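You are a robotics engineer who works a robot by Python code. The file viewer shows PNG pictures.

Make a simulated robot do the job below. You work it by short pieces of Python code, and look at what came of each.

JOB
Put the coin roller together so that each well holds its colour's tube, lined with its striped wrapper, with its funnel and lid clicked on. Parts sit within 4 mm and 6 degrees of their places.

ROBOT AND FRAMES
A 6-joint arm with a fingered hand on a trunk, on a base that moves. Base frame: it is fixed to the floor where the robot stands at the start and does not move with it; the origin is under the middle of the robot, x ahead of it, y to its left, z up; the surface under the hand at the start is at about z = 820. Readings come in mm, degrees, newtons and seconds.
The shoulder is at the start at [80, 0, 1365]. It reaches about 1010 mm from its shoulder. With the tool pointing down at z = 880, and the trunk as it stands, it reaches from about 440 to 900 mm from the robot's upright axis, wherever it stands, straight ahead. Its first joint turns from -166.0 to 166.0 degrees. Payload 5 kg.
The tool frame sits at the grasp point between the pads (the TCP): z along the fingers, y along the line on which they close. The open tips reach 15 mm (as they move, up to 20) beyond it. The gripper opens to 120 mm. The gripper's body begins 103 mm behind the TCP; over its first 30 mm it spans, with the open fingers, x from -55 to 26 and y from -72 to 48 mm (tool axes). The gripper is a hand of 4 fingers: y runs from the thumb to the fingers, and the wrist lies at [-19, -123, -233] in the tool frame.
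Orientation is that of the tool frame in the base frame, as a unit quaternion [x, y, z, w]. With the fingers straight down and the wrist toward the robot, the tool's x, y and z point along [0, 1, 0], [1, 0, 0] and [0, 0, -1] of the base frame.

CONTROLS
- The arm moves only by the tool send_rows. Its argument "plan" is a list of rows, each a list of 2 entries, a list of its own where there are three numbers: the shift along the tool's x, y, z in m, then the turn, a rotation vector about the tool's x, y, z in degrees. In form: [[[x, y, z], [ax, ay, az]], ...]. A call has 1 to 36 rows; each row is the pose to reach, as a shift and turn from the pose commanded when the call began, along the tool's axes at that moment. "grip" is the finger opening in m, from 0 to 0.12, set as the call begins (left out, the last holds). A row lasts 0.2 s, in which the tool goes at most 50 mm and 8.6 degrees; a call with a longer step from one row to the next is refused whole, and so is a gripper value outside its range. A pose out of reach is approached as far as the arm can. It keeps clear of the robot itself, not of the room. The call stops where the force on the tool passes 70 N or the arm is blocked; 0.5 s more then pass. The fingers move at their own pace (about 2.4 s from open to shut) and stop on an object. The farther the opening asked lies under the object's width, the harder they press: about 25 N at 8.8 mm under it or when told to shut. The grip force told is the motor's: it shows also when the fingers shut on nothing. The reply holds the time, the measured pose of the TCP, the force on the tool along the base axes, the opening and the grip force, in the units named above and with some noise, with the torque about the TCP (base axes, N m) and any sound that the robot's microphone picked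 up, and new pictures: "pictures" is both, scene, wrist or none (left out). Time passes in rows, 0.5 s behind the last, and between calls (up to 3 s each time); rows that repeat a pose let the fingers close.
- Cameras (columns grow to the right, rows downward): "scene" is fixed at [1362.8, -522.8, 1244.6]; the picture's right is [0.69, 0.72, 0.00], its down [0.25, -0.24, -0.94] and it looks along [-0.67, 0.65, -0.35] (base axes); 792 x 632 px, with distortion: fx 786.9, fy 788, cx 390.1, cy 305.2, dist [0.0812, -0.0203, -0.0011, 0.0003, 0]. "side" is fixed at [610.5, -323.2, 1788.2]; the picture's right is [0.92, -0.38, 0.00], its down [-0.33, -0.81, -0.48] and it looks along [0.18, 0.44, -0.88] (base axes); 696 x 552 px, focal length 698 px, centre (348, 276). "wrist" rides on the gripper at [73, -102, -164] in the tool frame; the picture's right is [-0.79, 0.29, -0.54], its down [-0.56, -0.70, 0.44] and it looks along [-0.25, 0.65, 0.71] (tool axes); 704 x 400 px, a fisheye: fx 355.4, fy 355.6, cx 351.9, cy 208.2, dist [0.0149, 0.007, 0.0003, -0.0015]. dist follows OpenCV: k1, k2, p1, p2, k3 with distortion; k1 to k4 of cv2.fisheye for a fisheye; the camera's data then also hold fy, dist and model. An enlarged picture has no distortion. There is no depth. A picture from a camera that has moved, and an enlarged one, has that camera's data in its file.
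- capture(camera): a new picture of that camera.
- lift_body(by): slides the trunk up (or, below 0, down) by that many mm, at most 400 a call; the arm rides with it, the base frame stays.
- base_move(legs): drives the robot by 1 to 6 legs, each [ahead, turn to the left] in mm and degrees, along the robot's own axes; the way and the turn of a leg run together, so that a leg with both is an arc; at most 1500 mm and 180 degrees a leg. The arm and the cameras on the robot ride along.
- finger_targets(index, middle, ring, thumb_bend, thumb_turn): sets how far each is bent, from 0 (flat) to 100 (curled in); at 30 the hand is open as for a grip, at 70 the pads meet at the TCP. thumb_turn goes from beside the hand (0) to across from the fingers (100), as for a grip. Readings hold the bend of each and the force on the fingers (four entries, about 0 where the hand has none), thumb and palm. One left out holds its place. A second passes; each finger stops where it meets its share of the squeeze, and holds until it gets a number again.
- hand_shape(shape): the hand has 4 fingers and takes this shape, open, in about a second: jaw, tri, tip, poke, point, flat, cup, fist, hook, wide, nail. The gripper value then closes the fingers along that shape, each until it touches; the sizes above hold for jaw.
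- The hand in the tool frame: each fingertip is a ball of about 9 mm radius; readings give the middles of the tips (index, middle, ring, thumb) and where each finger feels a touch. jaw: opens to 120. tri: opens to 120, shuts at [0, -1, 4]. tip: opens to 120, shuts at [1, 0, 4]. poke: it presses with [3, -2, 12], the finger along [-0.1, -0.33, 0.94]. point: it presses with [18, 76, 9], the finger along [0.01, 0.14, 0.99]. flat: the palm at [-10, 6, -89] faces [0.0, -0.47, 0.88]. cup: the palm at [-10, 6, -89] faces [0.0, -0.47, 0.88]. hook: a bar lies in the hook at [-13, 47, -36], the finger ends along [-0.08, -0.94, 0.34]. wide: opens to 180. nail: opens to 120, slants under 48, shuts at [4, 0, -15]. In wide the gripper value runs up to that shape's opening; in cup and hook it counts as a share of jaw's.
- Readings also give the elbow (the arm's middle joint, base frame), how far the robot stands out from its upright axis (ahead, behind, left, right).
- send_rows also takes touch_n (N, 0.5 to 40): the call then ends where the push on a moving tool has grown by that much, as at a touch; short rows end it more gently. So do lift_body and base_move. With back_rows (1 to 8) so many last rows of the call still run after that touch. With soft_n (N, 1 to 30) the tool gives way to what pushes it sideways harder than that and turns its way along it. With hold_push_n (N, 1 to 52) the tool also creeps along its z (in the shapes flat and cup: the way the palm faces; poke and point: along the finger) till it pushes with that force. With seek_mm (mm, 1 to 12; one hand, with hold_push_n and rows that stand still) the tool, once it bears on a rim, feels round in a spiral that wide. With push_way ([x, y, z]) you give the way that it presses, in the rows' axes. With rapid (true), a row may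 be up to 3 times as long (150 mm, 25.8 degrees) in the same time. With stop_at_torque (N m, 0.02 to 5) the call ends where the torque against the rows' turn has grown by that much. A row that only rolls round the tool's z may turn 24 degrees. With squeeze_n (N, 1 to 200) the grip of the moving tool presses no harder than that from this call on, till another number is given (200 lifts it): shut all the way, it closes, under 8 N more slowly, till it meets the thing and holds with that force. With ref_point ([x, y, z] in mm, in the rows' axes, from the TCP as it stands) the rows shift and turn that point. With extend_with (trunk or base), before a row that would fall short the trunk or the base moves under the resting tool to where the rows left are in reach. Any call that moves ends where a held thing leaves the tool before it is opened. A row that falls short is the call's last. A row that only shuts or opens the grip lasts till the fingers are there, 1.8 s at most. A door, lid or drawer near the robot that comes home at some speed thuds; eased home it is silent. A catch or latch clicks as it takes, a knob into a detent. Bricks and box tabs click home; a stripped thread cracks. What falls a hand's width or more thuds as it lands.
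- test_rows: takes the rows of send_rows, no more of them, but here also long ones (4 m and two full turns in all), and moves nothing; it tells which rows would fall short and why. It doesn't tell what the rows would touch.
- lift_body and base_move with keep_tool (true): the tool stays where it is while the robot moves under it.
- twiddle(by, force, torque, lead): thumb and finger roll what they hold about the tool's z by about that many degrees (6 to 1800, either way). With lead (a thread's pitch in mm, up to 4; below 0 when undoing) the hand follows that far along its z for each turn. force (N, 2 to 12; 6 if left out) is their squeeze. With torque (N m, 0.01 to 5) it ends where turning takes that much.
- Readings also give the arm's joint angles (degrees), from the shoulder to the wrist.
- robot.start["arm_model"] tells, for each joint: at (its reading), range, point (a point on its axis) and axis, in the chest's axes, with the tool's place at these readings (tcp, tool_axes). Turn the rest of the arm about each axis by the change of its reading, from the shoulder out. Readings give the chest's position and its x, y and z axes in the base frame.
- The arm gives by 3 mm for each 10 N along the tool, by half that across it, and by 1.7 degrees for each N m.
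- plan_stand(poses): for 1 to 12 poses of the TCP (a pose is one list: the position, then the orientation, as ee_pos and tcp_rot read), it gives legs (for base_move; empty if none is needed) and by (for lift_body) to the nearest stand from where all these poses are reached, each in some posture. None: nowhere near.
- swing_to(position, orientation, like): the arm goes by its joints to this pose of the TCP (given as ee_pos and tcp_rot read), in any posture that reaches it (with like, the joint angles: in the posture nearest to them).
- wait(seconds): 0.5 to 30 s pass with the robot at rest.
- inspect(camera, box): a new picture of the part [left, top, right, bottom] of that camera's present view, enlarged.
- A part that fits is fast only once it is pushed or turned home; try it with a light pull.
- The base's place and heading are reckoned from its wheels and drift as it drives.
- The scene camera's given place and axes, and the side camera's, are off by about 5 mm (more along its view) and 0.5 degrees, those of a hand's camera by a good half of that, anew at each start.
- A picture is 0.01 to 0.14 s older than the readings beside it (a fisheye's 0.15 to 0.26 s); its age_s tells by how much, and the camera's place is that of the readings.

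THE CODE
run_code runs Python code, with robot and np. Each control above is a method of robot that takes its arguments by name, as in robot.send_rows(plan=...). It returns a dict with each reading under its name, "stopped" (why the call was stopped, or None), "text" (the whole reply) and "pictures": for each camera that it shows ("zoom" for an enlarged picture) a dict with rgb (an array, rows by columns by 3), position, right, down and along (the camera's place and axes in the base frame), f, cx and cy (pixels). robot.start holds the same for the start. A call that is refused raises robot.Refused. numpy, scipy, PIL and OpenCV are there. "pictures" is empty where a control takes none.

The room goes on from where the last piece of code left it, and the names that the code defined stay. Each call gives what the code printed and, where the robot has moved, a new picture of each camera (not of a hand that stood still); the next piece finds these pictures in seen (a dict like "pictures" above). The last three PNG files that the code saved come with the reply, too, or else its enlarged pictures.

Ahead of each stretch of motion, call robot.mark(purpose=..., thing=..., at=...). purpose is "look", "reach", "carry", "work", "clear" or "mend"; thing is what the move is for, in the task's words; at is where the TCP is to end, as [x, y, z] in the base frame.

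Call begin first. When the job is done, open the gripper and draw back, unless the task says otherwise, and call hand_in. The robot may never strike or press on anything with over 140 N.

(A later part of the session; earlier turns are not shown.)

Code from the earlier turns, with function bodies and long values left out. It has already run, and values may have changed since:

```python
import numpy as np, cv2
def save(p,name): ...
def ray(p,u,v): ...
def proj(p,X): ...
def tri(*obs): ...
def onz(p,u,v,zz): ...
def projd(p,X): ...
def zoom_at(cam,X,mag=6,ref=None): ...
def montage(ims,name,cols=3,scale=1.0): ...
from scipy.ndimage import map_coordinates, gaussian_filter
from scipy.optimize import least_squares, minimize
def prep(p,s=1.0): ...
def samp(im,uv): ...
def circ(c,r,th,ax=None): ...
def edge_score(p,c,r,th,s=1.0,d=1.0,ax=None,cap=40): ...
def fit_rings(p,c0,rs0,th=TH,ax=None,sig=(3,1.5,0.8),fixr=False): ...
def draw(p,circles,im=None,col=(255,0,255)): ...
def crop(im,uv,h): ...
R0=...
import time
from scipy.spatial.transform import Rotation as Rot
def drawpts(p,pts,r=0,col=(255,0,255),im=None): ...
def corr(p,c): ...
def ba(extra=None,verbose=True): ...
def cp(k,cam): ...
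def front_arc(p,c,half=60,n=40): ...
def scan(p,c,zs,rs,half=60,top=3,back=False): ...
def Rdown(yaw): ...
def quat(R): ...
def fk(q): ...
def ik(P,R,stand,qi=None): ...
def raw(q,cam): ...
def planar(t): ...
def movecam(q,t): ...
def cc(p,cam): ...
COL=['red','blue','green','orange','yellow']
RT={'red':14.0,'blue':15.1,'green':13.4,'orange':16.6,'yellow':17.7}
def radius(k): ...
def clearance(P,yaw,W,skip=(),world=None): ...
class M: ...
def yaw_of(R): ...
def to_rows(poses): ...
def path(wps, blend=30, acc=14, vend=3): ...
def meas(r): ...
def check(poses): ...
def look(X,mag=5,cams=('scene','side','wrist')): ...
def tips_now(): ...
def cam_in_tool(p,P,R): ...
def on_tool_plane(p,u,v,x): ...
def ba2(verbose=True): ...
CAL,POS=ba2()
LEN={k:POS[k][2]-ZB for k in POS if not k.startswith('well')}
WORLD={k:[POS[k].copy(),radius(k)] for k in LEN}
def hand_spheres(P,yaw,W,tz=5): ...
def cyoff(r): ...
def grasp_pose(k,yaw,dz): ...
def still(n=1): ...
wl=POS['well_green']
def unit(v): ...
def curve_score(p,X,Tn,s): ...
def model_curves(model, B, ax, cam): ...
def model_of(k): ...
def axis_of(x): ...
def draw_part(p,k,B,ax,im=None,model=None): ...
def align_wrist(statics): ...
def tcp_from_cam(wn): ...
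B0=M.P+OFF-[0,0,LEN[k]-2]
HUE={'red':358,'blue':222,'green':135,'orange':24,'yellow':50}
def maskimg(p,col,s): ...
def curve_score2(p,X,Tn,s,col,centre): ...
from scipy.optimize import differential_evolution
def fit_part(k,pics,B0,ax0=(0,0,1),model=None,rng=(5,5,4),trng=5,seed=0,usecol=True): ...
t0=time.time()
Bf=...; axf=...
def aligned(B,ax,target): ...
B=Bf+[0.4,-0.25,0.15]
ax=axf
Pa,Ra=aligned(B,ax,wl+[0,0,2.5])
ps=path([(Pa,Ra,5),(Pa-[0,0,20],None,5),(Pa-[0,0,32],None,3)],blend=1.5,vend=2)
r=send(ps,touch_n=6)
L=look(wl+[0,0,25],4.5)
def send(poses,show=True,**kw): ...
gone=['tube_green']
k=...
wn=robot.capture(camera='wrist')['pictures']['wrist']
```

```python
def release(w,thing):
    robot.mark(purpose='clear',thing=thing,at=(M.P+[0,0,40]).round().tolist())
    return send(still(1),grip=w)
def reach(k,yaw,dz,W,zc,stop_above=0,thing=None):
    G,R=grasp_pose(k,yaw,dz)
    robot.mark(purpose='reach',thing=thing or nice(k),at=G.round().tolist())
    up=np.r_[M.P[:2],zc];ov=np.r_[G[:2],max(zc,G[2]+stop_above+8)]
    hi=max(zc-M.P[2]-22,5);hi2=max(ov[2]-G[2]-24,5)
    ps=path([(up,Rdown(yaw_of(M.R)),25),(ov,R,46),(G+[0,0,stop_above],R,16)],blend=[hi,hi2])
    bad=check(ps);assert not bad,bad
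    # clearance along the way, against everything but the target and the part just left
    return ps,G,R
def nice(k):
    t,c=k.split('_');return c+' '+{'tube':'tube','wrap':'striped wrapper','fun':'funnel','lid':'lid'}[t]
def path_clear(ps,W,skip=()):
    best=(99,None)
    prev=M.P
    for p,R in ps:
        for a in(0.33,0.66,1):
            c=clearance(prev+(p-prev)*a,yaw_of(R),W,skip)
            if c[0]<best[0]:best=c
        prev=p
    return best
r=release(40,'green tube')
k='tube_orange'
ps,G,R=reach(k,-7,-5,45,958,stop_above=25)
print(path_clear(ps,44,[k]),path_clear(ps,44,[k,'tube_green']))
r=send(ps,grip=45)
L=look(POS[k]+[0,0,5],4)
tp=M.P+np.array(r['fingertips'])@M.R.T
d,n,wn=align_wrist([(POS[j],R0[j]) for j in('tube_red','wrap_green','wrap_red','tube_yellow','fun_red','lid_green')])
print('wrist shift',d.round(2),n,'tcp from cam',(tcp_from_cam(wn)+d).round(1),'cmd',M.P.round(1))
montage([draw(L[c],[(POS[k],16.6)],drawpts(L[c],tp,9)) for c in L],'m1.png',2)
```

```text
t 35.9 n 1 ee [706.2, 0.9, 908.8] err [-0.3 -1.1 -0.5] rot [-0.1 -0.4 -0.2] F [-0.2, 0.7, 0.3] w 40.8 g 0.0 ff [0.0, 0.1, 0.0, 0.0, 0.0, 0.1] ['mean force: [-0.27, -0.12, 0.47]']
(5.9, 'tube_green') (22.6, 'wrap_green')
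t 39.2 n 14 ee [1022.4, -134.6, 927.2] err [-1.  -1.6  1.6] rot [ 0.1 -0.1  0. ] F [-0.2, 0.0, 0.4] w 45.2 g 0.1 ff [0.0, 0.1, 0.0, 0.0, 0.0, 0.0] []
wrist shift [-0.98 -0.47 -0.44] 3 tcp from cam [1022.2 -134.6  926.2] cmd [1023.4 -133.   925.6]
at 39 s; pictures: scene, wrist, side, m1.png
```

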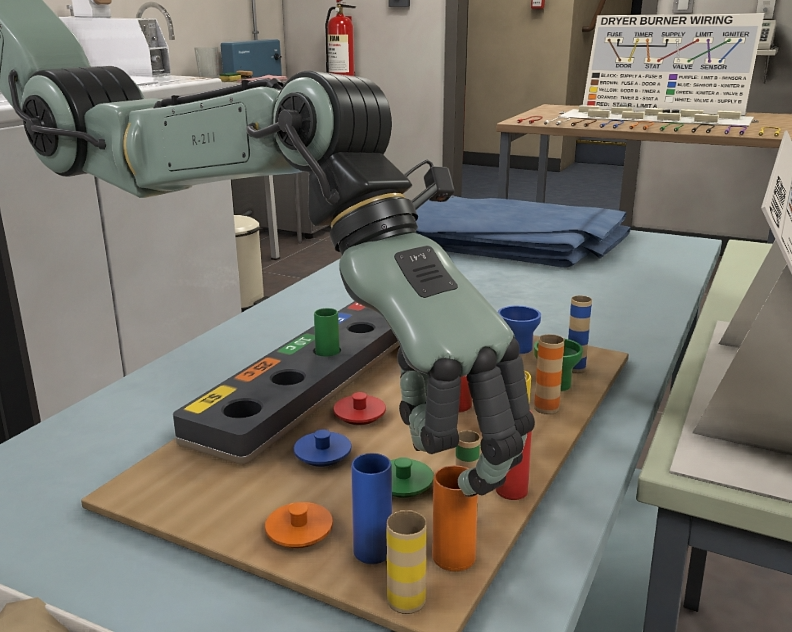

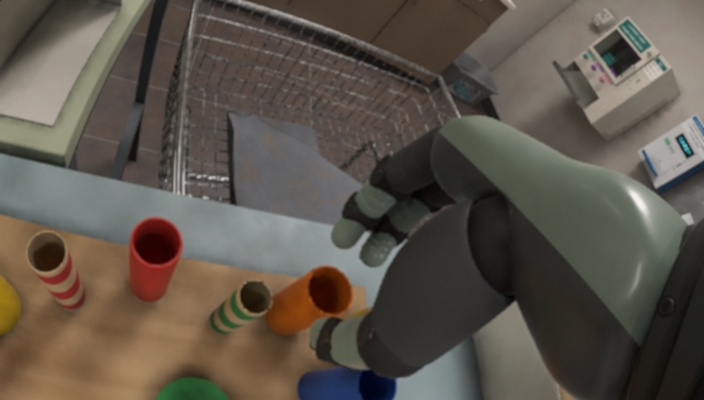

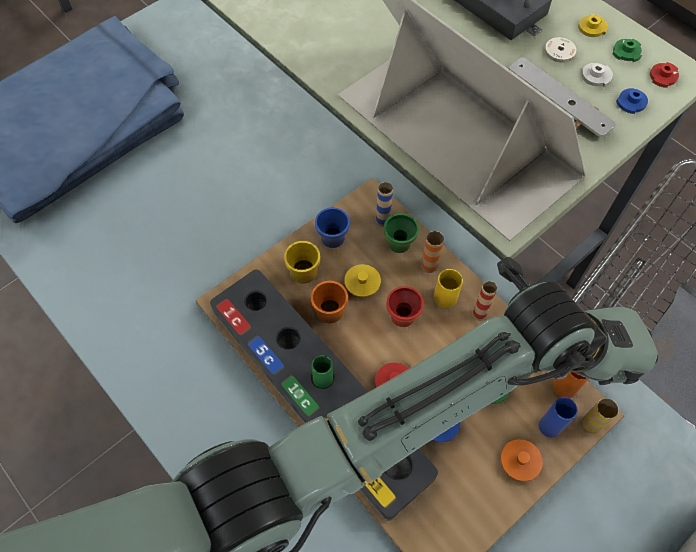

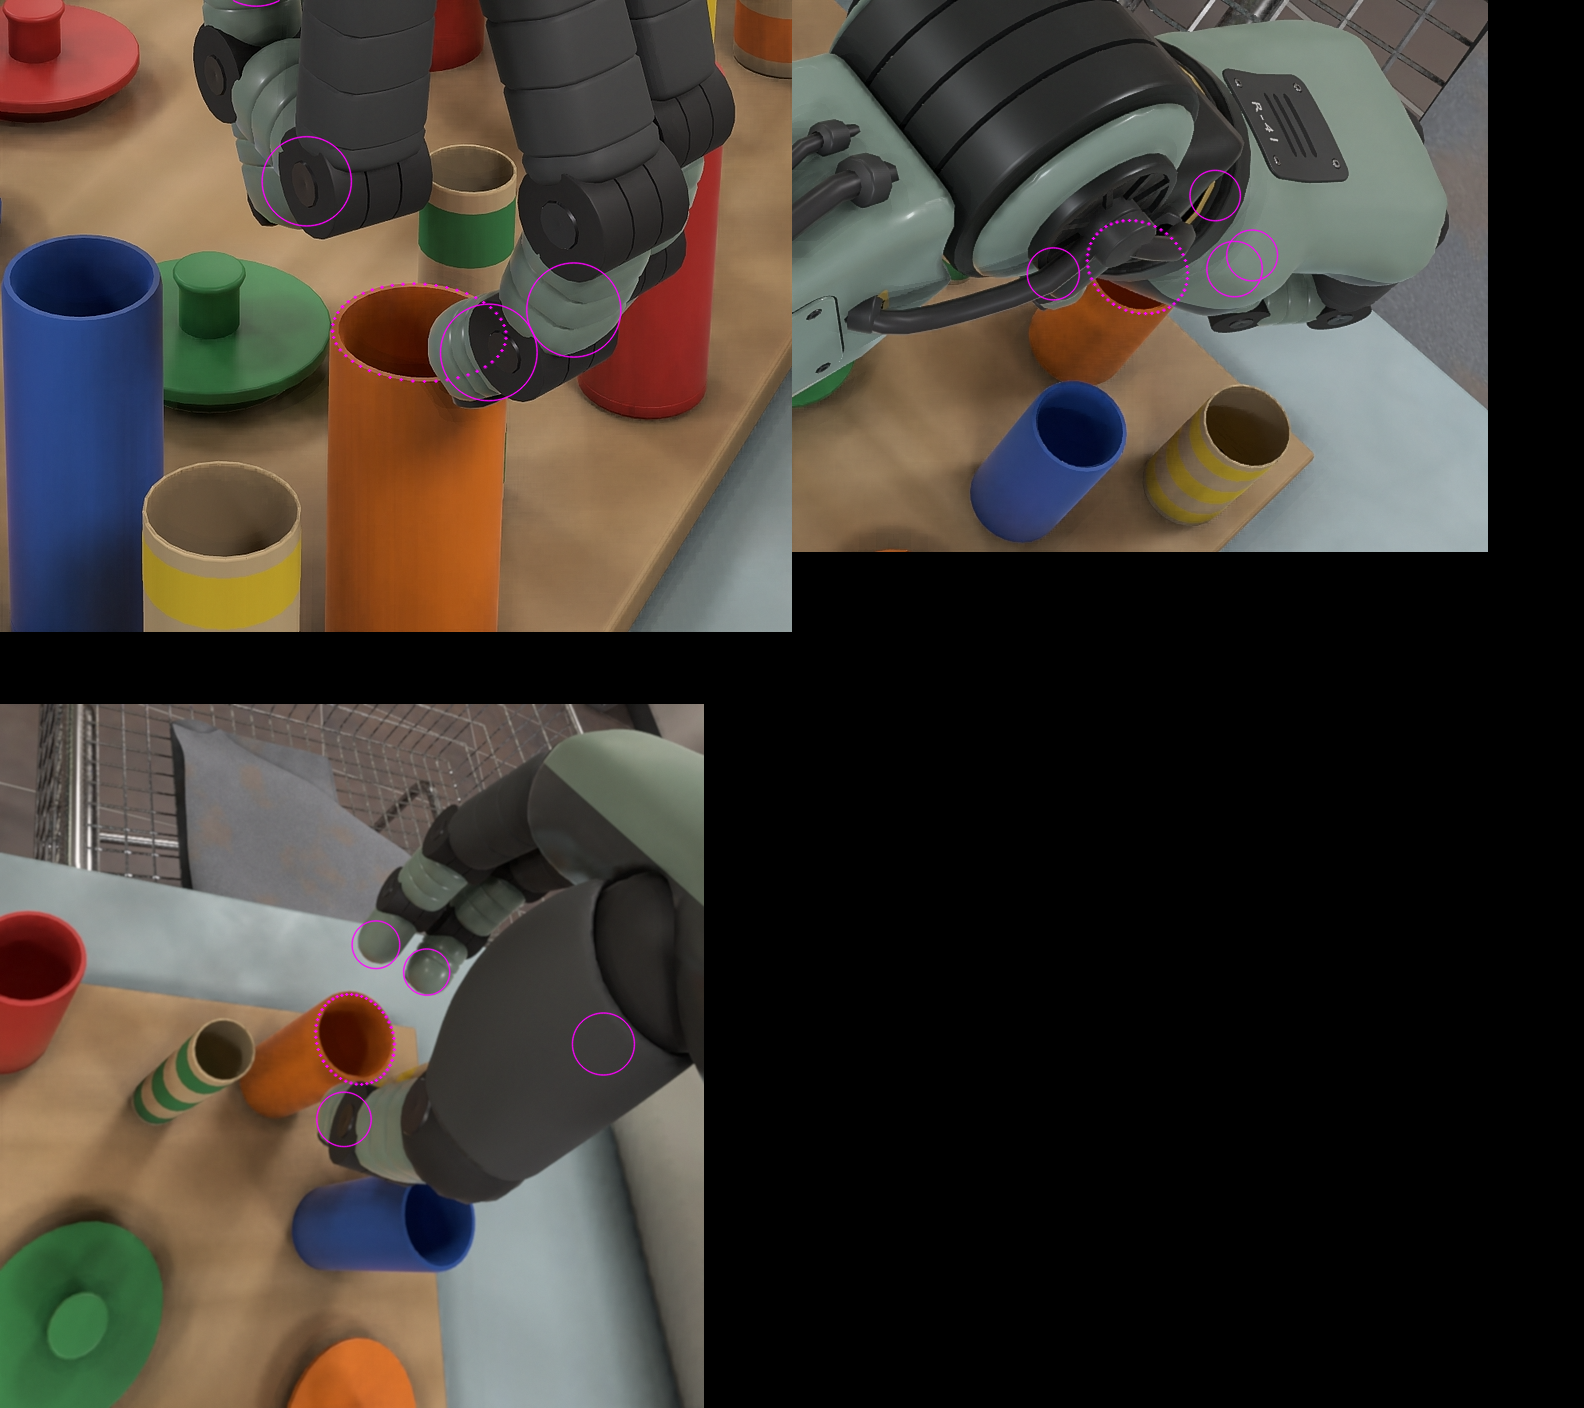

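```python
M.P=M.P+[-1.1,-1.3,0.5]
def part_clear(ps,off,rad,skip):
    best=(99,None);prev=M.P
    for p,R in ps:
        for a in(0.25,0.5,0.75,1):
            b=prev+(p-prev)*a+off
            for kk,(T,rr) in WORLD.items():
                if kk in skip:continue
                dd=np.hypot(max(np.hypot(*(b-T)[:2])-rr-rad,0),max(b[2]-T[2],0))
                if dd<best[0]:best=(round(float(dd),1),kk)
        prev=p
    return best
def grasp(k,sq,n=3):
    r=send(still(n),grip=0,squeeze_n=sq);print('tips',r['fingertips'])
    M.off=POS[k]-[0,0,LEN[k]]-M.P;M.offR=M.R.copy();return r
def carry_plan(k,Bt,zb,yaw=17.5,skip=(),rad=None,pre=None):
    R=Rdown(yaw);off1=R@M.offR.T@M.off;tgt=np.array(Bt)-off1;zc=zb-M.off[2]
    wps=[(np.r_[M.P[:2],zc],M.R,28),(np.r_[tgt[:2],max(zc,tgt[2]+10)],R,42),(tgt,R,14)]
    ps=path(wps,blend=[min(25,(zc-M.P[2])*.4),min(30,max(zc-tgt[2]-10,6))])
    bad=check(ps);assert not bad,bad
    print('part clearance',part_clear(ps,M.off,rad or radius(k),[k]+list(skip)),'hand',path_clear(ps,2*radius(k),[k]+list(skip)))
    return ps
STAT=lambda:[(POS['well_'+c],[RT[c]+3]) for c in COL if 'tube_'+c not in PLACED and 'tube_'+c!=M.held]+[(POS[j],R0[j]) for j in POS if j[:3] in('fun',) and j not in PLACED and j!=M.held]
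PLACED={'tube_green'}
def measure(k,Bexp,mag=4.5,extra=(),**kw):
    M.held=k;Lk=look(np.array(Bexp)+[0,0,LEN[k]*.35],mag)
    d,n,wn=align_wrist(STAT()+list(extra));Lk['wrist']['position']=Lk['wrist']['position']+d
    print('wrist shift',d.round(2),n,'tcp-cmd',(tcp_from_cam(wn)+d-M.P).round(1))
    res=[]
    for cams in(['scene','side','wrist'],['scene','side'],['scene','wrist']):
        B,ax=fit_part(k,[Lk[c] for c in cams],np.array(Bexp,float),**kw);res.append((B,ax))
        print(cams,'bottom-exp',(B-Bexp).round(2),'tilt',np.degrees(ax[:2]).round(2),round(fit_part.score))
    B,ax=res[0]
    montage([cv2.resize(crop(draw_part(Lk[c],k,B,ax,model=kw.get('model')),proj(Lk[c],B+ax*LEN[k]*.4),210),None,fx=1.5,fy=1.5,interpolation=cv2.INTER_CUBIC) for c in Lk],'m1.png',3)
    M.L=Lk;M.fit=res
    return B,ax
k='tube_orange';wl=POS['well_orange']
r=send(path([(G,R,14)]));r=grasp(k,10)
if r['grip_width']>20:
    ps=carry_plan(k,wl+[0,0,7],925)
    robot.mark(purpose='carry',thing=nice(k),at=(ps[-1][0]-[0,0,32]).round().tolist())
    r=send(ps);print(r['fingertips'])
    B,ax=measure(k,wl+[0,0,7])
```

```text
t 40.3 n 3 ee [1023.7, -132.3, 900.2] err [ 0.3  0.7 -0.4] rot [ 0.1 -0.1  0.1] F [-0.5, 0.7, 0.0] w 45.2 g 0.2 ff [0.1, 0.1, 0.1, 0.0, 0.0, 0.0] []
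t 42.0 n 3 ee [1023.8, -132.3, 900.5] err [ 0.4  0.7 -0.1] rot [ 0.1 -0.1  0.1] F [-0.1, 0.6, -1.1] w 27.6 g 7.3 ff [1.9, 2.5, 0.0, 0.0, 4.7, 0.0] ['mean force: [0.16, 0.09, 0.35]', 'touch: [[7.9, 15.1, 4.4], [-8.4, 15.7, 3.6], -, [-0.9, -15.9, 3.4]]']
tips [[12.6, 21.2, 3.9], [-11.5, 22.6, 4.2], [-33.3, -7.1, -71.5], [0.4, -23.3, 2.6]]
part clearance (17.8, 'wrap_green') hand (20.5, 'wrap_green')
t 45.9 n 17 ee [727.1, -72.1, 939.9] err [-0.5  0.8 -1.7] rot [ 0.  0. -0.] F [-0.2, -0.4, -0.1] w 25.2 g 10.2 ff [4.0, 5.9, 0.0, 0.1, 9.4, 0.0] ['touch: [[7.6, 14.1, 4.2], [-8.1, 15.3, 3.4], -, [-1.2, -15.9, 4.0]]']
[[11.1, 19.6, 4.8], [-11.7, 21.2, 3.5], [-32.8, -4.9, -77.4], [0.1, -22.9, 3.0]]
wrist shift [-0.19 -0.06 -0.49] 7 tcp-cmd [-1.1  2.1 -1.3]
['scene', 'side', 'wrist'] bottom-exp [-1.75 -1.68 -1.12] tilt [1.19 1.56] 3061
['scene', 'side'] bottom-exp [-1.16 -1.72 -1.01] tilt [0.3 0.8] 2183
['scene', 'wrist'] bottom-exp [-2.24 -1.02 -1.26] tilt [1.51 0.79] 2511
at 46 s; pictures: scene, wrist, side, m1.png
```

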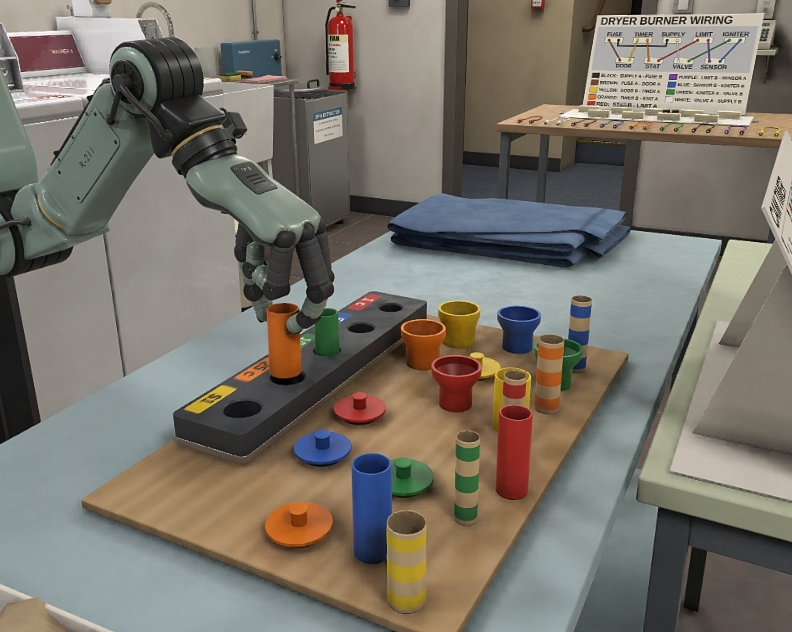

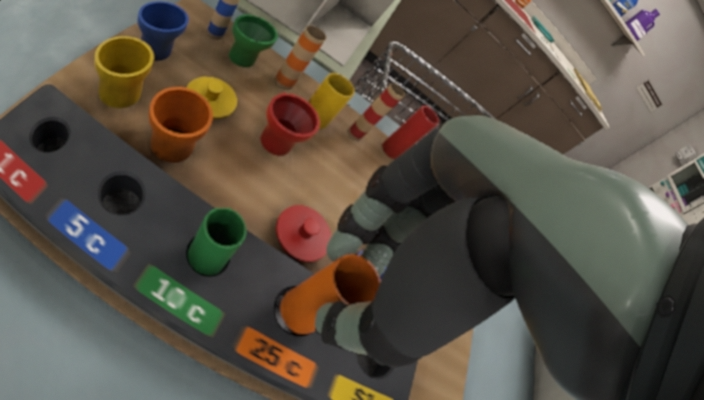

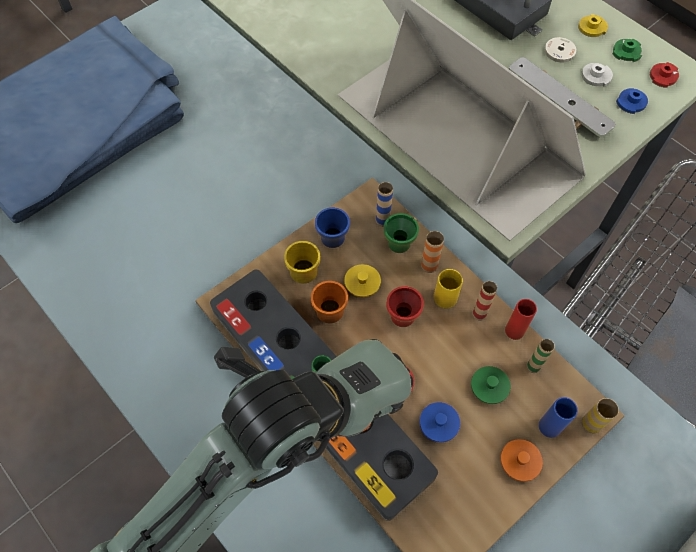

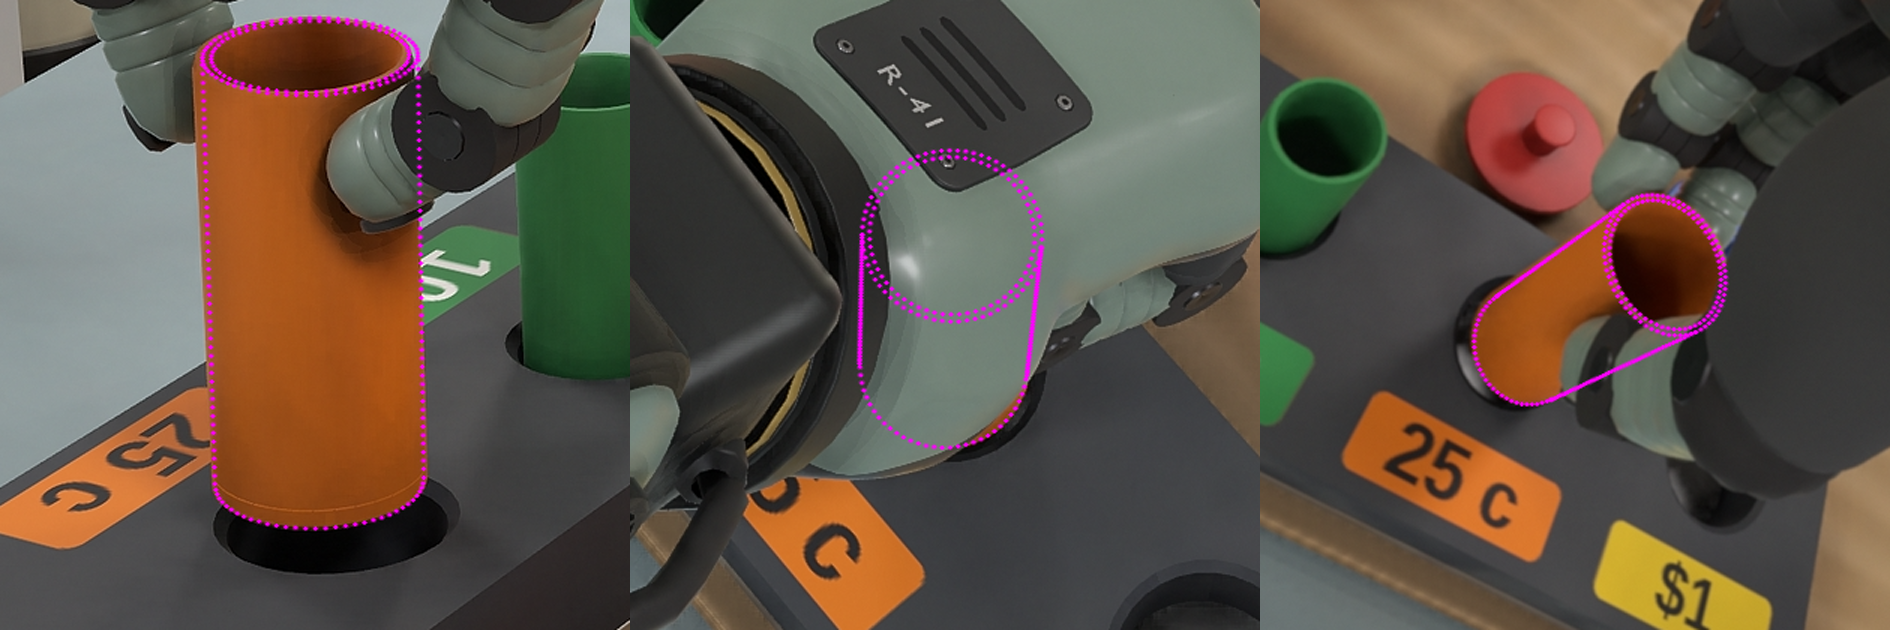

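```python
def insert(B,ax,top,depth,touch=5,over=5,lead=2.5):
    Pa,Ra=aligned(B,ax,np.array(top)+[0,0,lead])
    ps=path([(Pa,Ra,5),(Pa-[0,0,lead+depth-4],None,5),(Pa-[0,0,lead+depth+over],None,3)],blend=1.5,vend=2)
    r=send(ps,touch_n=touch);print('sank',round(Pa[2]-lead-r['ee_pos'][2],1),r['fingertips'])
    return r
B=(M.fit[1][0]*2+M.fit[2][0])/3;ax=unit(M.fit[1][1]*2+M.fit[2][1])
r=insert(B,ax,wl,25.5)
def settle_fit(k,Bexp,cams=('scene','side'),model=None,**kw):
    Lk=look(np.array(Bexp)+[0,0,LEN[k]*.6],5,cams)
    B,ax=fit_part(k,list(Lk.values()),np.array(Bexp,float),model=model,**kw)
    print(k,'bottom-exp',(B-Bexp).round(2),'top',(B+ax*LEN[k]).round(2),'tilt',np.degrees(ax[:2]).round(2))
    return B,ax,[cv2.resize(crop(draw_part(Lk[c],k,B,ax,model=model),proj(Lk[c],B+ax*LEN[k]*.6),200),None,fx=1.3,fy=1.3,interpolation=cv2.INTER_CUBIC) for c in Lk]
def seated_model(k):
    c=k.split('_')[1];Lk=LEN[k];return [('ring',Lk,RT[c],180),('ring',Lk,RT[c]-1.35,180),('side',27,Lk,RT[c])]
B2,ax2,ims=settle_fit(k,wl-[0,0,25.5],cams=('scene',),model=seated_model(k),rng=(1,1,4),trng=1)
montage(ims,'m1.png',1)
```

```text
t 48.3 n 9 ee [729.7, -72.8, 909.6] err [ 1.4 -0.4  4.4] rot [-0.2 -0.  -0.1] F [0.6, 1.2, 1.2] w 25.8 g 9.6 ff [4.3, 6.0, 0.1, 0.1, 9.6, 0.0] ['touch: [[8.4, 13.6, 4.6], [-8.6, 15.7, 4.0], -, [-1.8, -15.8, 3.4]]', 'stopped in row 9: the force on the tool changed by as much as was asked; the commanded pose now lies on the ro']
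sank 26.1 [[11.1, 19.6, 4.8], [-11.7, 21.2, 3.5], [-32.8, -4.9, -77.4], [-0.1, -22.8, 2.8]]
tube_orange bottom-exp [10.47 -7.14  6.32] top [738.7  -79.52 920.4 ] tilt [-0.46  0.29]
at 48 s; pictures: scene, wrist, side, m1.png
```

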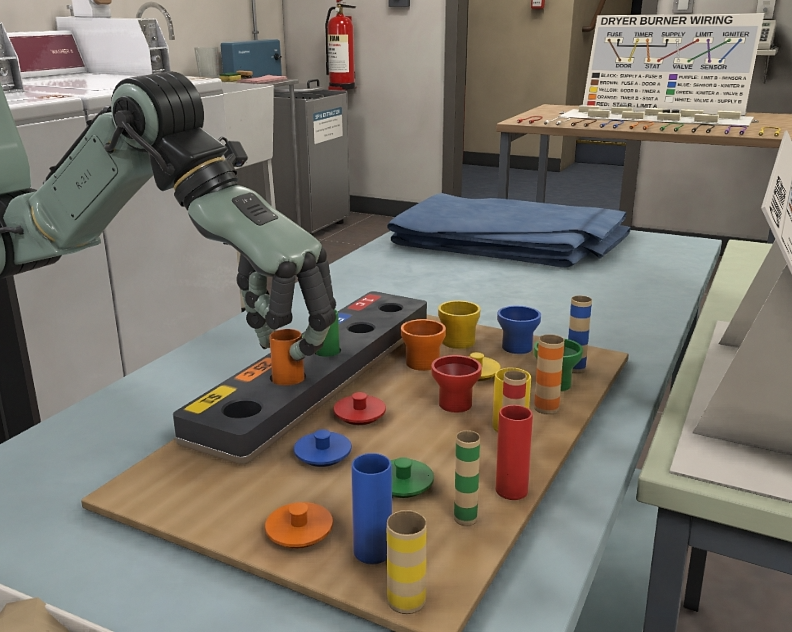

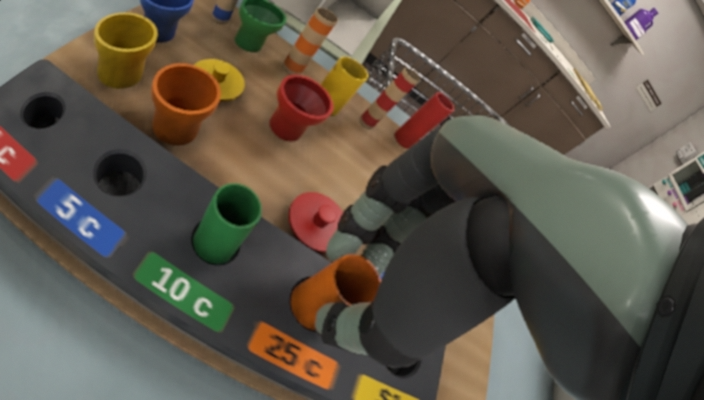

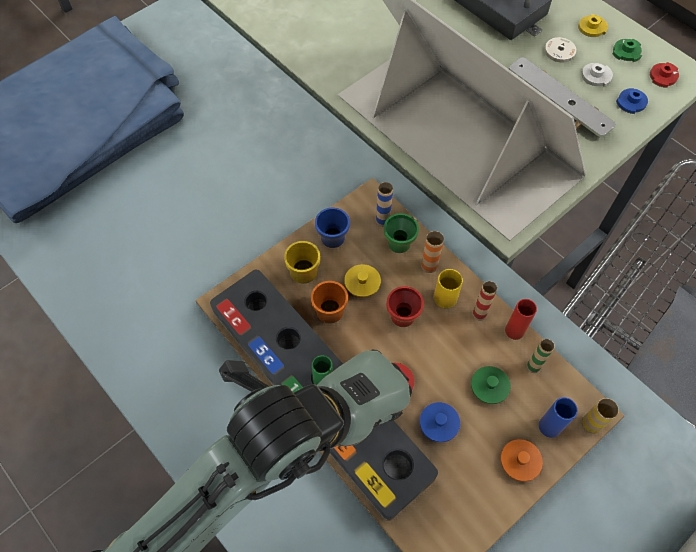

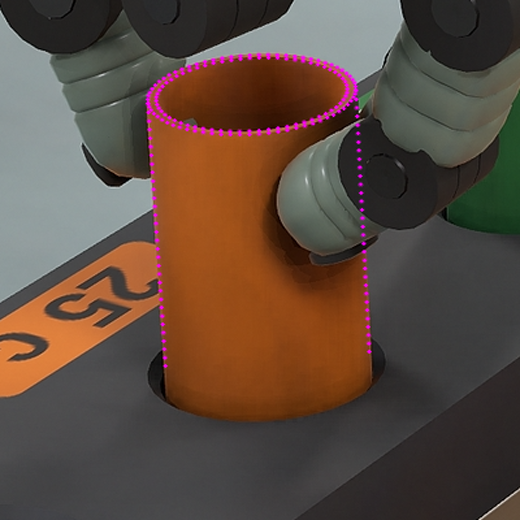

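```python
DEPTH=25.7
def placed(k,top,rad=None):
    PLACED.add(k);WORLD[k]=[np.array(top,float),rad or radius(k)];M.prev=k
def fetch(k,yaw,dz,W,zc,sq,Bt,zb,yaw2=17.5,wmin=None,skip=(),n=3):
    ps,G,R=reach(k,yaw,dz,W,zc)
    c=path_clear(ps,W,[k,M.prev]+list(skip));print('reach clearance',c);assert c[0]>3
    r=send(ps,grip=W)
    assert not r['stopped'] and np.linalg.norm(r['ft_force'])<3 and max(r['finger forces'])<0.6
    r=grasp(k,sq,n)
    assert r['grip_width']>(wmin if wmin is not None else 2*radius(k)-12) and r['grip_force']>1
    ps=carry_plan(k,Bt,zb,yaw2,skip)
    robot.mark(purpose='carry',thing=nice(k),at=ps[-1][0].round().tolist())
    r=send(ps);print(r['fingertips'])
    return r
placed('tube_orange',wl+[0,0,LEN['tube_orange']-DEPTH])
r=release(44,'orange tube')
k='tube_blue';wl=POS['well_blue']
r=fetch(k,35,-5,42,958,10,wl+[0,0,7],925)
B,ax=measure(k,wl+[0,0,7])
```

```text
t 50.0 n 1 ee [728.3, -71.5, 910.0] err [0.  0.9 0.4] rot [-0.2 -0.  -0.1] F [0.7, 0.0, 1.0] w 43.1 g 0.1 ff [0.0, 0.0, 0.0, 0.1, 0.0, 0.0] ['mean force: [0.07, -0.03, 0.83]']
reach clearance (14.8, 'wrap_yellow')
t 53.1 n 13 ee [973.5, -175.2, 908.4] err [ 0.2  0.4 -0.3] rot [-0.2 -0.  -0.2] F [0.0, -0.6, -0.4] w 42.2 g 0.1 ff [0.0, 0.1, 0.0, 0.1, 0.0, 0.0] []
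t 54.8 n 3 ee [973.4, -175.1, 908.7] err [0.1 0.5 0. ] rot [-0.2 -0.  -0.2] F [1.0, -0.1, 0.2] w 22.5 g 8.2 ff [4.5, 2.7, 0.1, 0.0, 7.0, 0.0] ['mean force: [0.01, -0.07, 0.09]', 'touch: [[7.9, 13.3, 4.9], [-7.1, 13.7, 4.9], -, [-1.1, -15.2, 2.9]]']
tips [[11.0, 19.0, 5.6], [-11.2, 19.9, 5.1], [-33.5, -7.5, -71.9], [0.2, -21.8, 3.1]]
part clearance (18.3, 'tube_green') hand (17.3, 'wrap_yellow')
t 59.0 n 19 ee [679.6, 77.7, 948.1] err [-1.   1.3 -1.6] rot [-0.3 -0.   0.1] F [0.3, -0.2, 0.7] w 22.5 g 10.0 ff [6.0, 3.4, 0.0, 0.0, 9.1, 0.0] ['touch: [[9.2, 13.0, 4.8], [-6.5, 14.1, 3.9], -, [0.3, -14.4, 3.4]]']
[[11.3, 18.8, 5.1], [-10.6, 20.3, 4.3], [-33.0, -5.3, -77.8], [1.7, -22.2, 2.9]]
wrist shift [-0.71  0.27  1.75] 6 tcp-cmd [-1.3  2.8  0.2]
['scene', 'side', 'wrist'] bottom-exp [-0.55  0.79  0.32] tilt [-0.06  1.11] 3571
['scene', 'side'] bottom-exp [-0.36  0.82  0.  ] tilt [-0.68  1.39] 2511
['scene', 'wrist'] bottom-exp [-0.8   1.11  0.27] tilt [0.33 0.72] 2726
at 59 s; pictures: scene, wrist, side, m1.png
```

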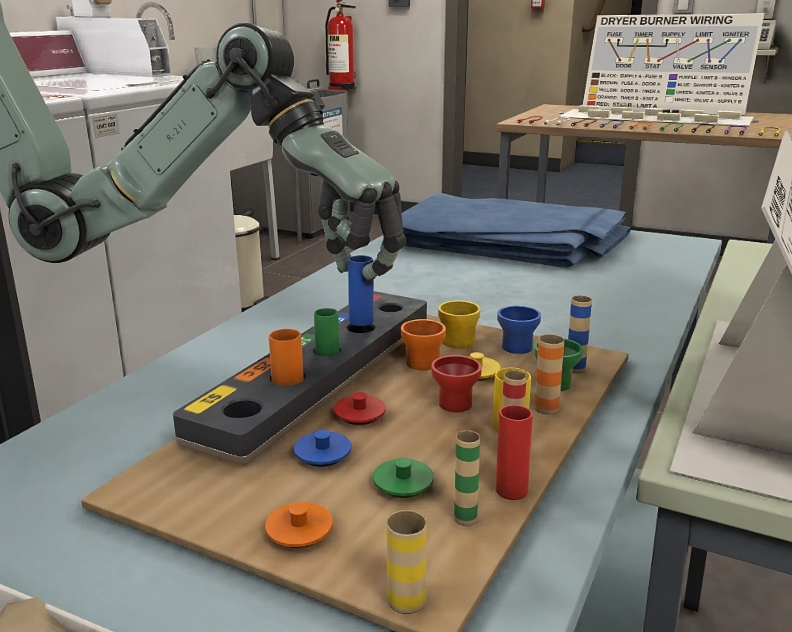

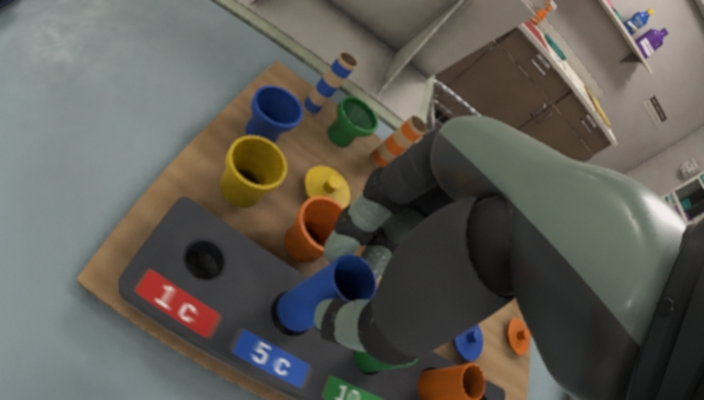

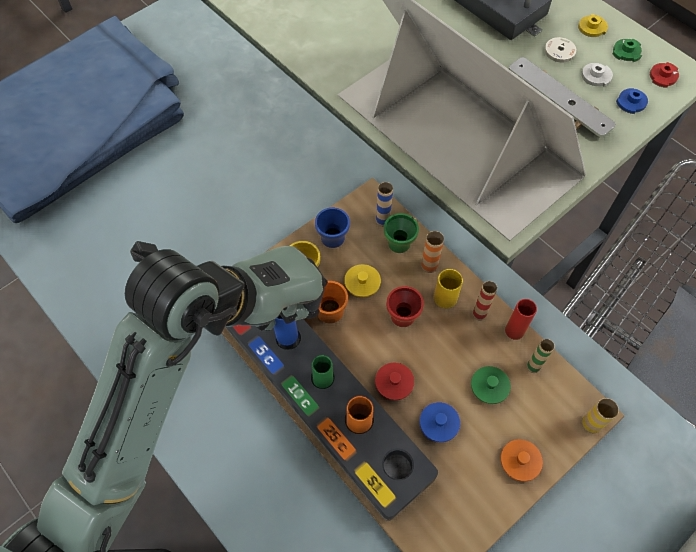

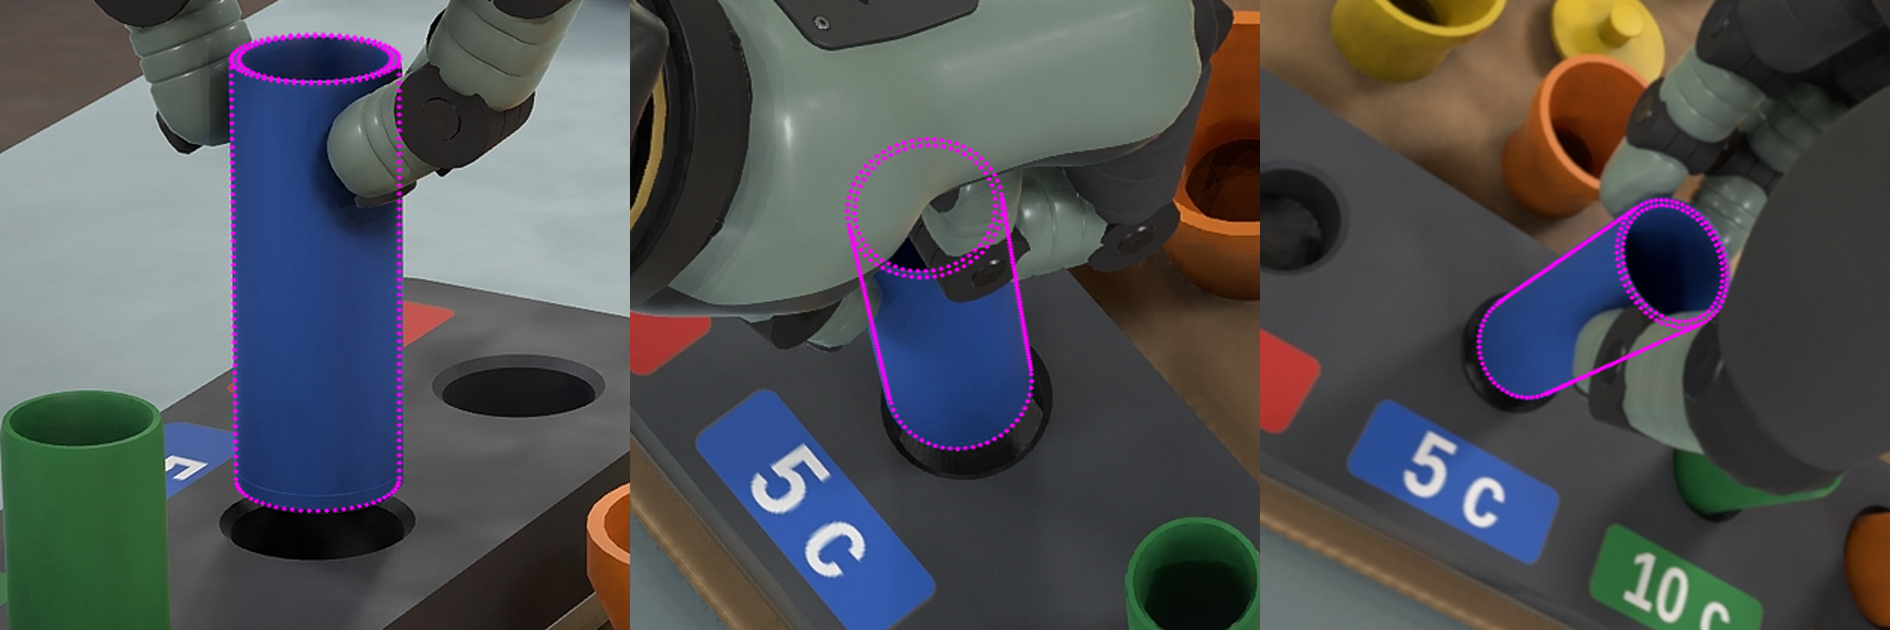

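```python
def seat_tube(k,B,ax):
    wl=POS['well_'+k.split('_')[1]]
    Pa,_=aligned(B,ax,wl);r=insert(B,ax,wl,DEPTH)
    assert r['stopped'] and Pa[2]-r['ee_pos'][2]>23
    placed(k,wl+[0,0,LEN[k]-DEPTH])
seat_tube(k,B,ax)
r=release(40,nice(k))
k='tube_red';wl=POS['well_red']
r=fetch(k,17.5,-5,40,962,10,wl+[0,0,7],934)
B,ax=measure(k,wl+[0,0,7])
```

```text
t 61.5 n 10 ee [681.7, 75.4, 917.6] err [0.5 1.3 6. ] rot [-0.1 -0.1  0.1] F [0.3, -0.2, 1.1] w 22.8 g 9.8 ff [6.2, 3.7, 0.0, 0.0, 9.6, 0.0] ['touch: [[8.2, 13.3, 4.6], [-6.4, 13.6, 3.8], -, [0.9, -14.1, 3.4]]', 'stopped in row 10: the force on the tool changed by as much as was asked; the commanded pose now lies on the r']
sank 24.7 [[11.3, 18.8, 5.1], [-10.6, 20.3, 4.3], [-33.0, -5.3, -77.8], [1.7, -22.2, 2.9]]
t 63.1 n 1 ee [682.0, 76.9, 915.7] err [ 0.8  2.8 -1.9] rot [-0.1 -0.1  0.1] F [0.2, -0.3, 0.4] w 39.0 g 0.1 ff [0.0, 0.0, 0.0, 0.1, 0.0, 0.0] ['mean force: [0.35, -0.15, 0.98]']
reach clearance (27.8, 'wrap_red')
t 66.5 n 15 ee [999.2, -28.0, 907.3] err [-0.4  0.4  0.7] rot [-0.1 -0.2  0.1] F [0.2, 1.3, -0.8] w 39.0 g 0.1 ff [0.1, 0.0, 0.0, 0.0, 0.0, 0.0] []
t 68.6 n 3 ee [999.2, -28.0, 907.5] err [-0.4  0.4  0.9] rot [-0.  -0.3  0.1] F [0.5, -0.3, 0.3] w 20.3 g 9.5 ff [4.4, 5.0, 0.0, 0.0, 9.7, 0.1] ['mean force: [0.17, -0.16, 0.24]', 'touch: [[7.8, 11.3, 4.3], [-8.1, 12.1, 5.1], -, [0.1, -13.9, 2.9]]']
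tips [[10.9, 16.9, 5.1], [-11.3, 18.6, 4.7], [-33.7, -6.6, -75.8], [-1.1, -22.3, 3.5]]
part clearance (14.3, 'wrap_red') hand (32.7, 'wrap_red')
t 73.1 n 20 ee [657.9, 151.9, 945.2] err [ 0.9  0.9 -2.4] rot [-0.  -0.3  0.1] F [-0.2, 0.9, -0.5] w 20.2 g 10.3 ff [4.6, 5.2, 0.0, 0.0, 9.5, 0.0] ['touch: [[8.4, 11.5, 4.8], [-7.6, 12.2, 4.9], -, [0.5, -14.2, 3.2]]']
[[10.9, 16.9, 5.1], [-11.3, 18.6, 4.7], [-33.1, -5.8, -77.4], [-1.1, -22.3, 3.5]]
wrist shift [-1.51 -0.63  0.75] 5 tcp-cmd [-0.5  2.2 -2.5]
['scene', 'side', 'wrist'] bottom-exp [-0.85  2.74 -0.83] tilt [ 0.23 -0.85] 3705
['scene', 'side'] bottom-exp [-0.77  2.69 -0.94] tilt [ 0.02 -0.7 ] 2625
['scene', 'wrist'] bottom-exp [-1.17  3.06 -0.8 ] tilt [ 0.44 -1.03] 2708
at 73 s; pictures: scene, wrist, side, m1.png
```

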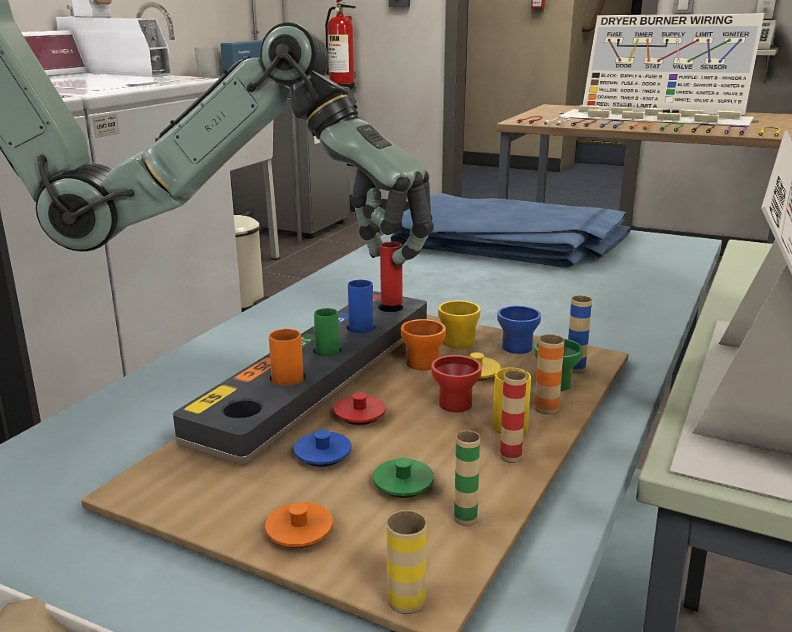

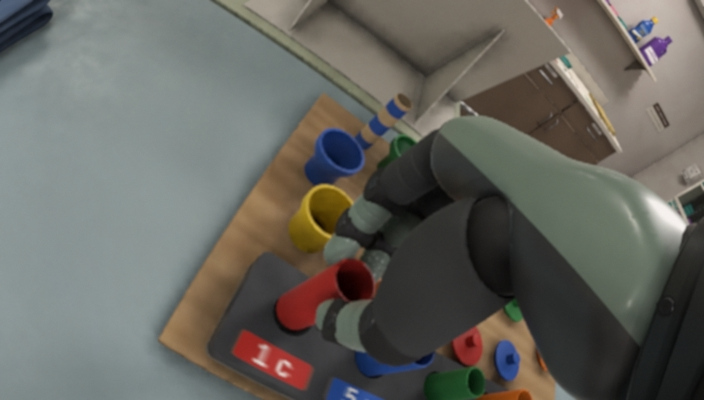

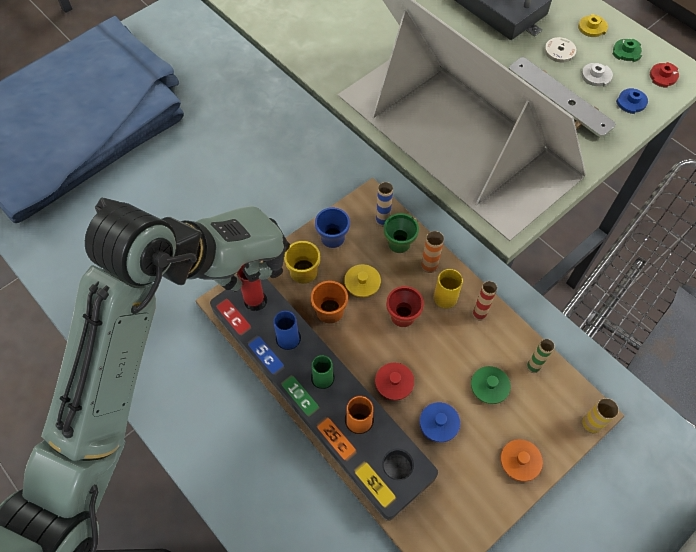

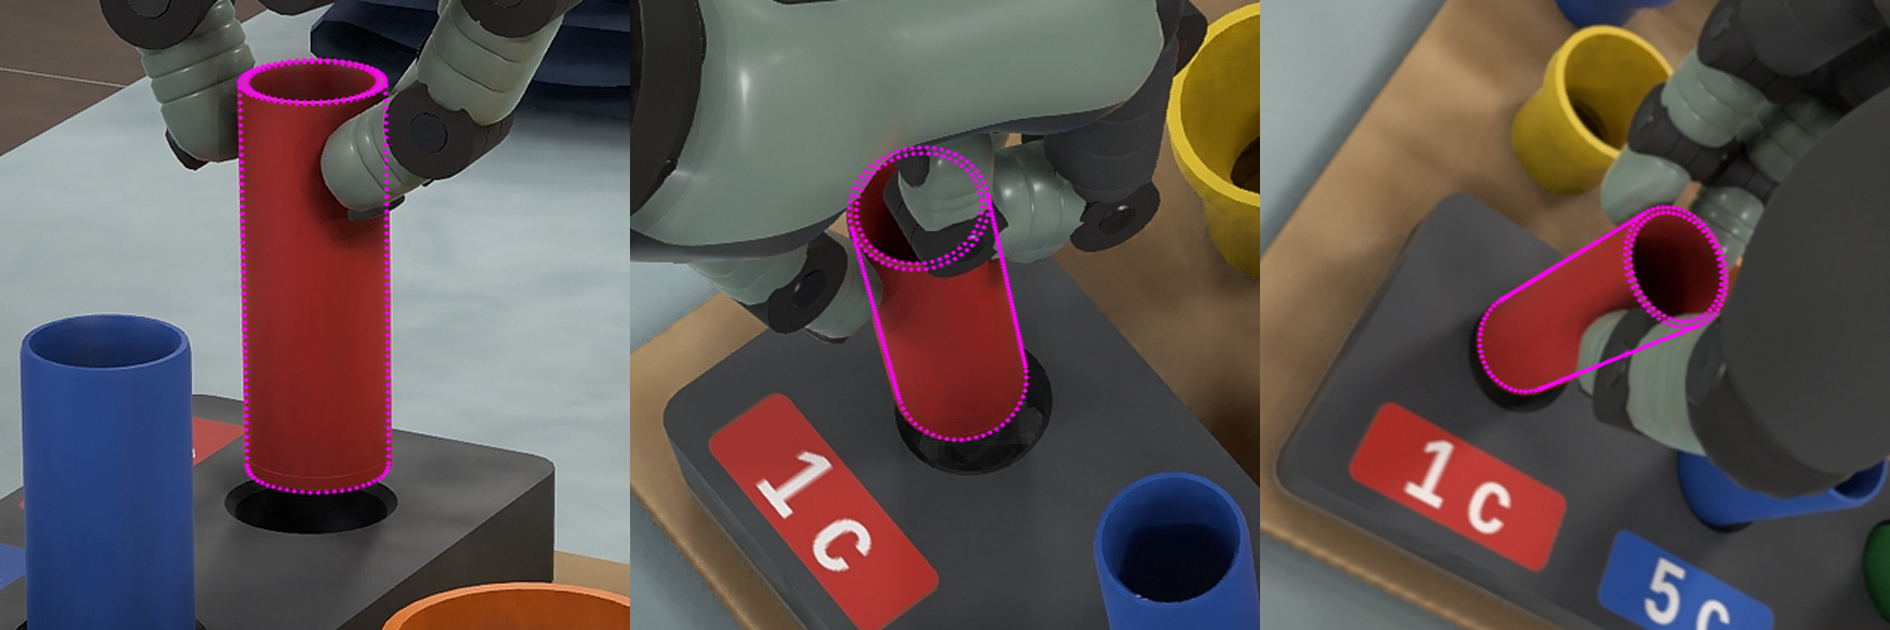

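```python
def rim(c0,rs,cams=('scene','side'),show=None):
    ob=[];out=[]
    for cam in cams:
        p=cc(zoom_at(cam,np.array(c0,float)+([0,0,5] if cam=='scene' else 0),6),cam);best=None
        for dx in(-1.3,0,1.3):
            for dy in(-1.3,0,1.3):
                c1,_,s=fit_rings(p,np.array(c0)+[dx,dy,0],rs,fixr=True,sig=(1.5,0.9))
                if best is None or s>best[1]:best=(c1,s)
        ob.append((p,*proj(p,best[0])));out.append((best[0],best[1]/len(rs)))
        if show is not None:show.append(crop(draw(p,[(best[0],r_) for r_ in rs]),proj(p,best[0]),160))
    X=tri(*ob)[0] if len(ob)>1 else out[0][0]
    return X,out
ims=[];TOP={}
for c in('green','orange','blue'):
    X,o=rim(WORLD['tube_'+c][0],[RT[c],RT[c]-1.35],show=ims);TOP[c]=X
    print(c,(X-POS['well_'+c]).round(2),'depth',round(POS['well_'+c][2]+LEN['tube_'+c]-X[2],2),[((a-POS['well_'+c]).round(1),round(b,1)) for a,b in o])
montage(ims,'m2.png',6)
seat_tube(k,B,ax)
```

```text
green [ 0.72  0.22 48.14] depth 23.9 [(array([-2.4,  2.7, 46.5]), np.float64(6.3)), (array([ 0.9,  0.9, 46.5]), np.float64(5.9))]
orange [ 0.04 -0.69 50.17] depth 23.76 [(array([-3.7,  1.9, 48.2]), np.float64(6.4)), (array([ 0.4, -0. , 48.2]), np.float64(6.4))]
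blue [-0.07  0.5  58.17] depth 23.82 [(array([-4. ,  4. , 56.3]), np.float64(6.2)), (array([ 0.1,  1.4, 56.3]), np.float64(5.5))]
t 75.5 n 9 ee [658.9, 149.8, 916.1] err [1.3 0.4 5.3] rot [ 0.  -0.1  0.2] F [0.5, 0.5, 1.8] w 20.2 g 10.4 ff [4.9, 5.7, 0.0, 0.1, 9.9, 0.0] ['touch: [[7.6, 10.9, 4.5], [-8.3, 11.3, 4.8], -, [-0.1, -13.8, 3.1]]', 'stopped in row 9: the force on the tool changed by as much as was asked; the commanded pose now lies on the ro']
sank 25.4 [[10.9, 16.9, 5.1], [-11.3, 18.6, 4.7], [-33.1, -5.8, -77.4], [-1.1, -22.3, 3.5]]
at 76 s; pictures: scene, wrist, side, m2.png
```

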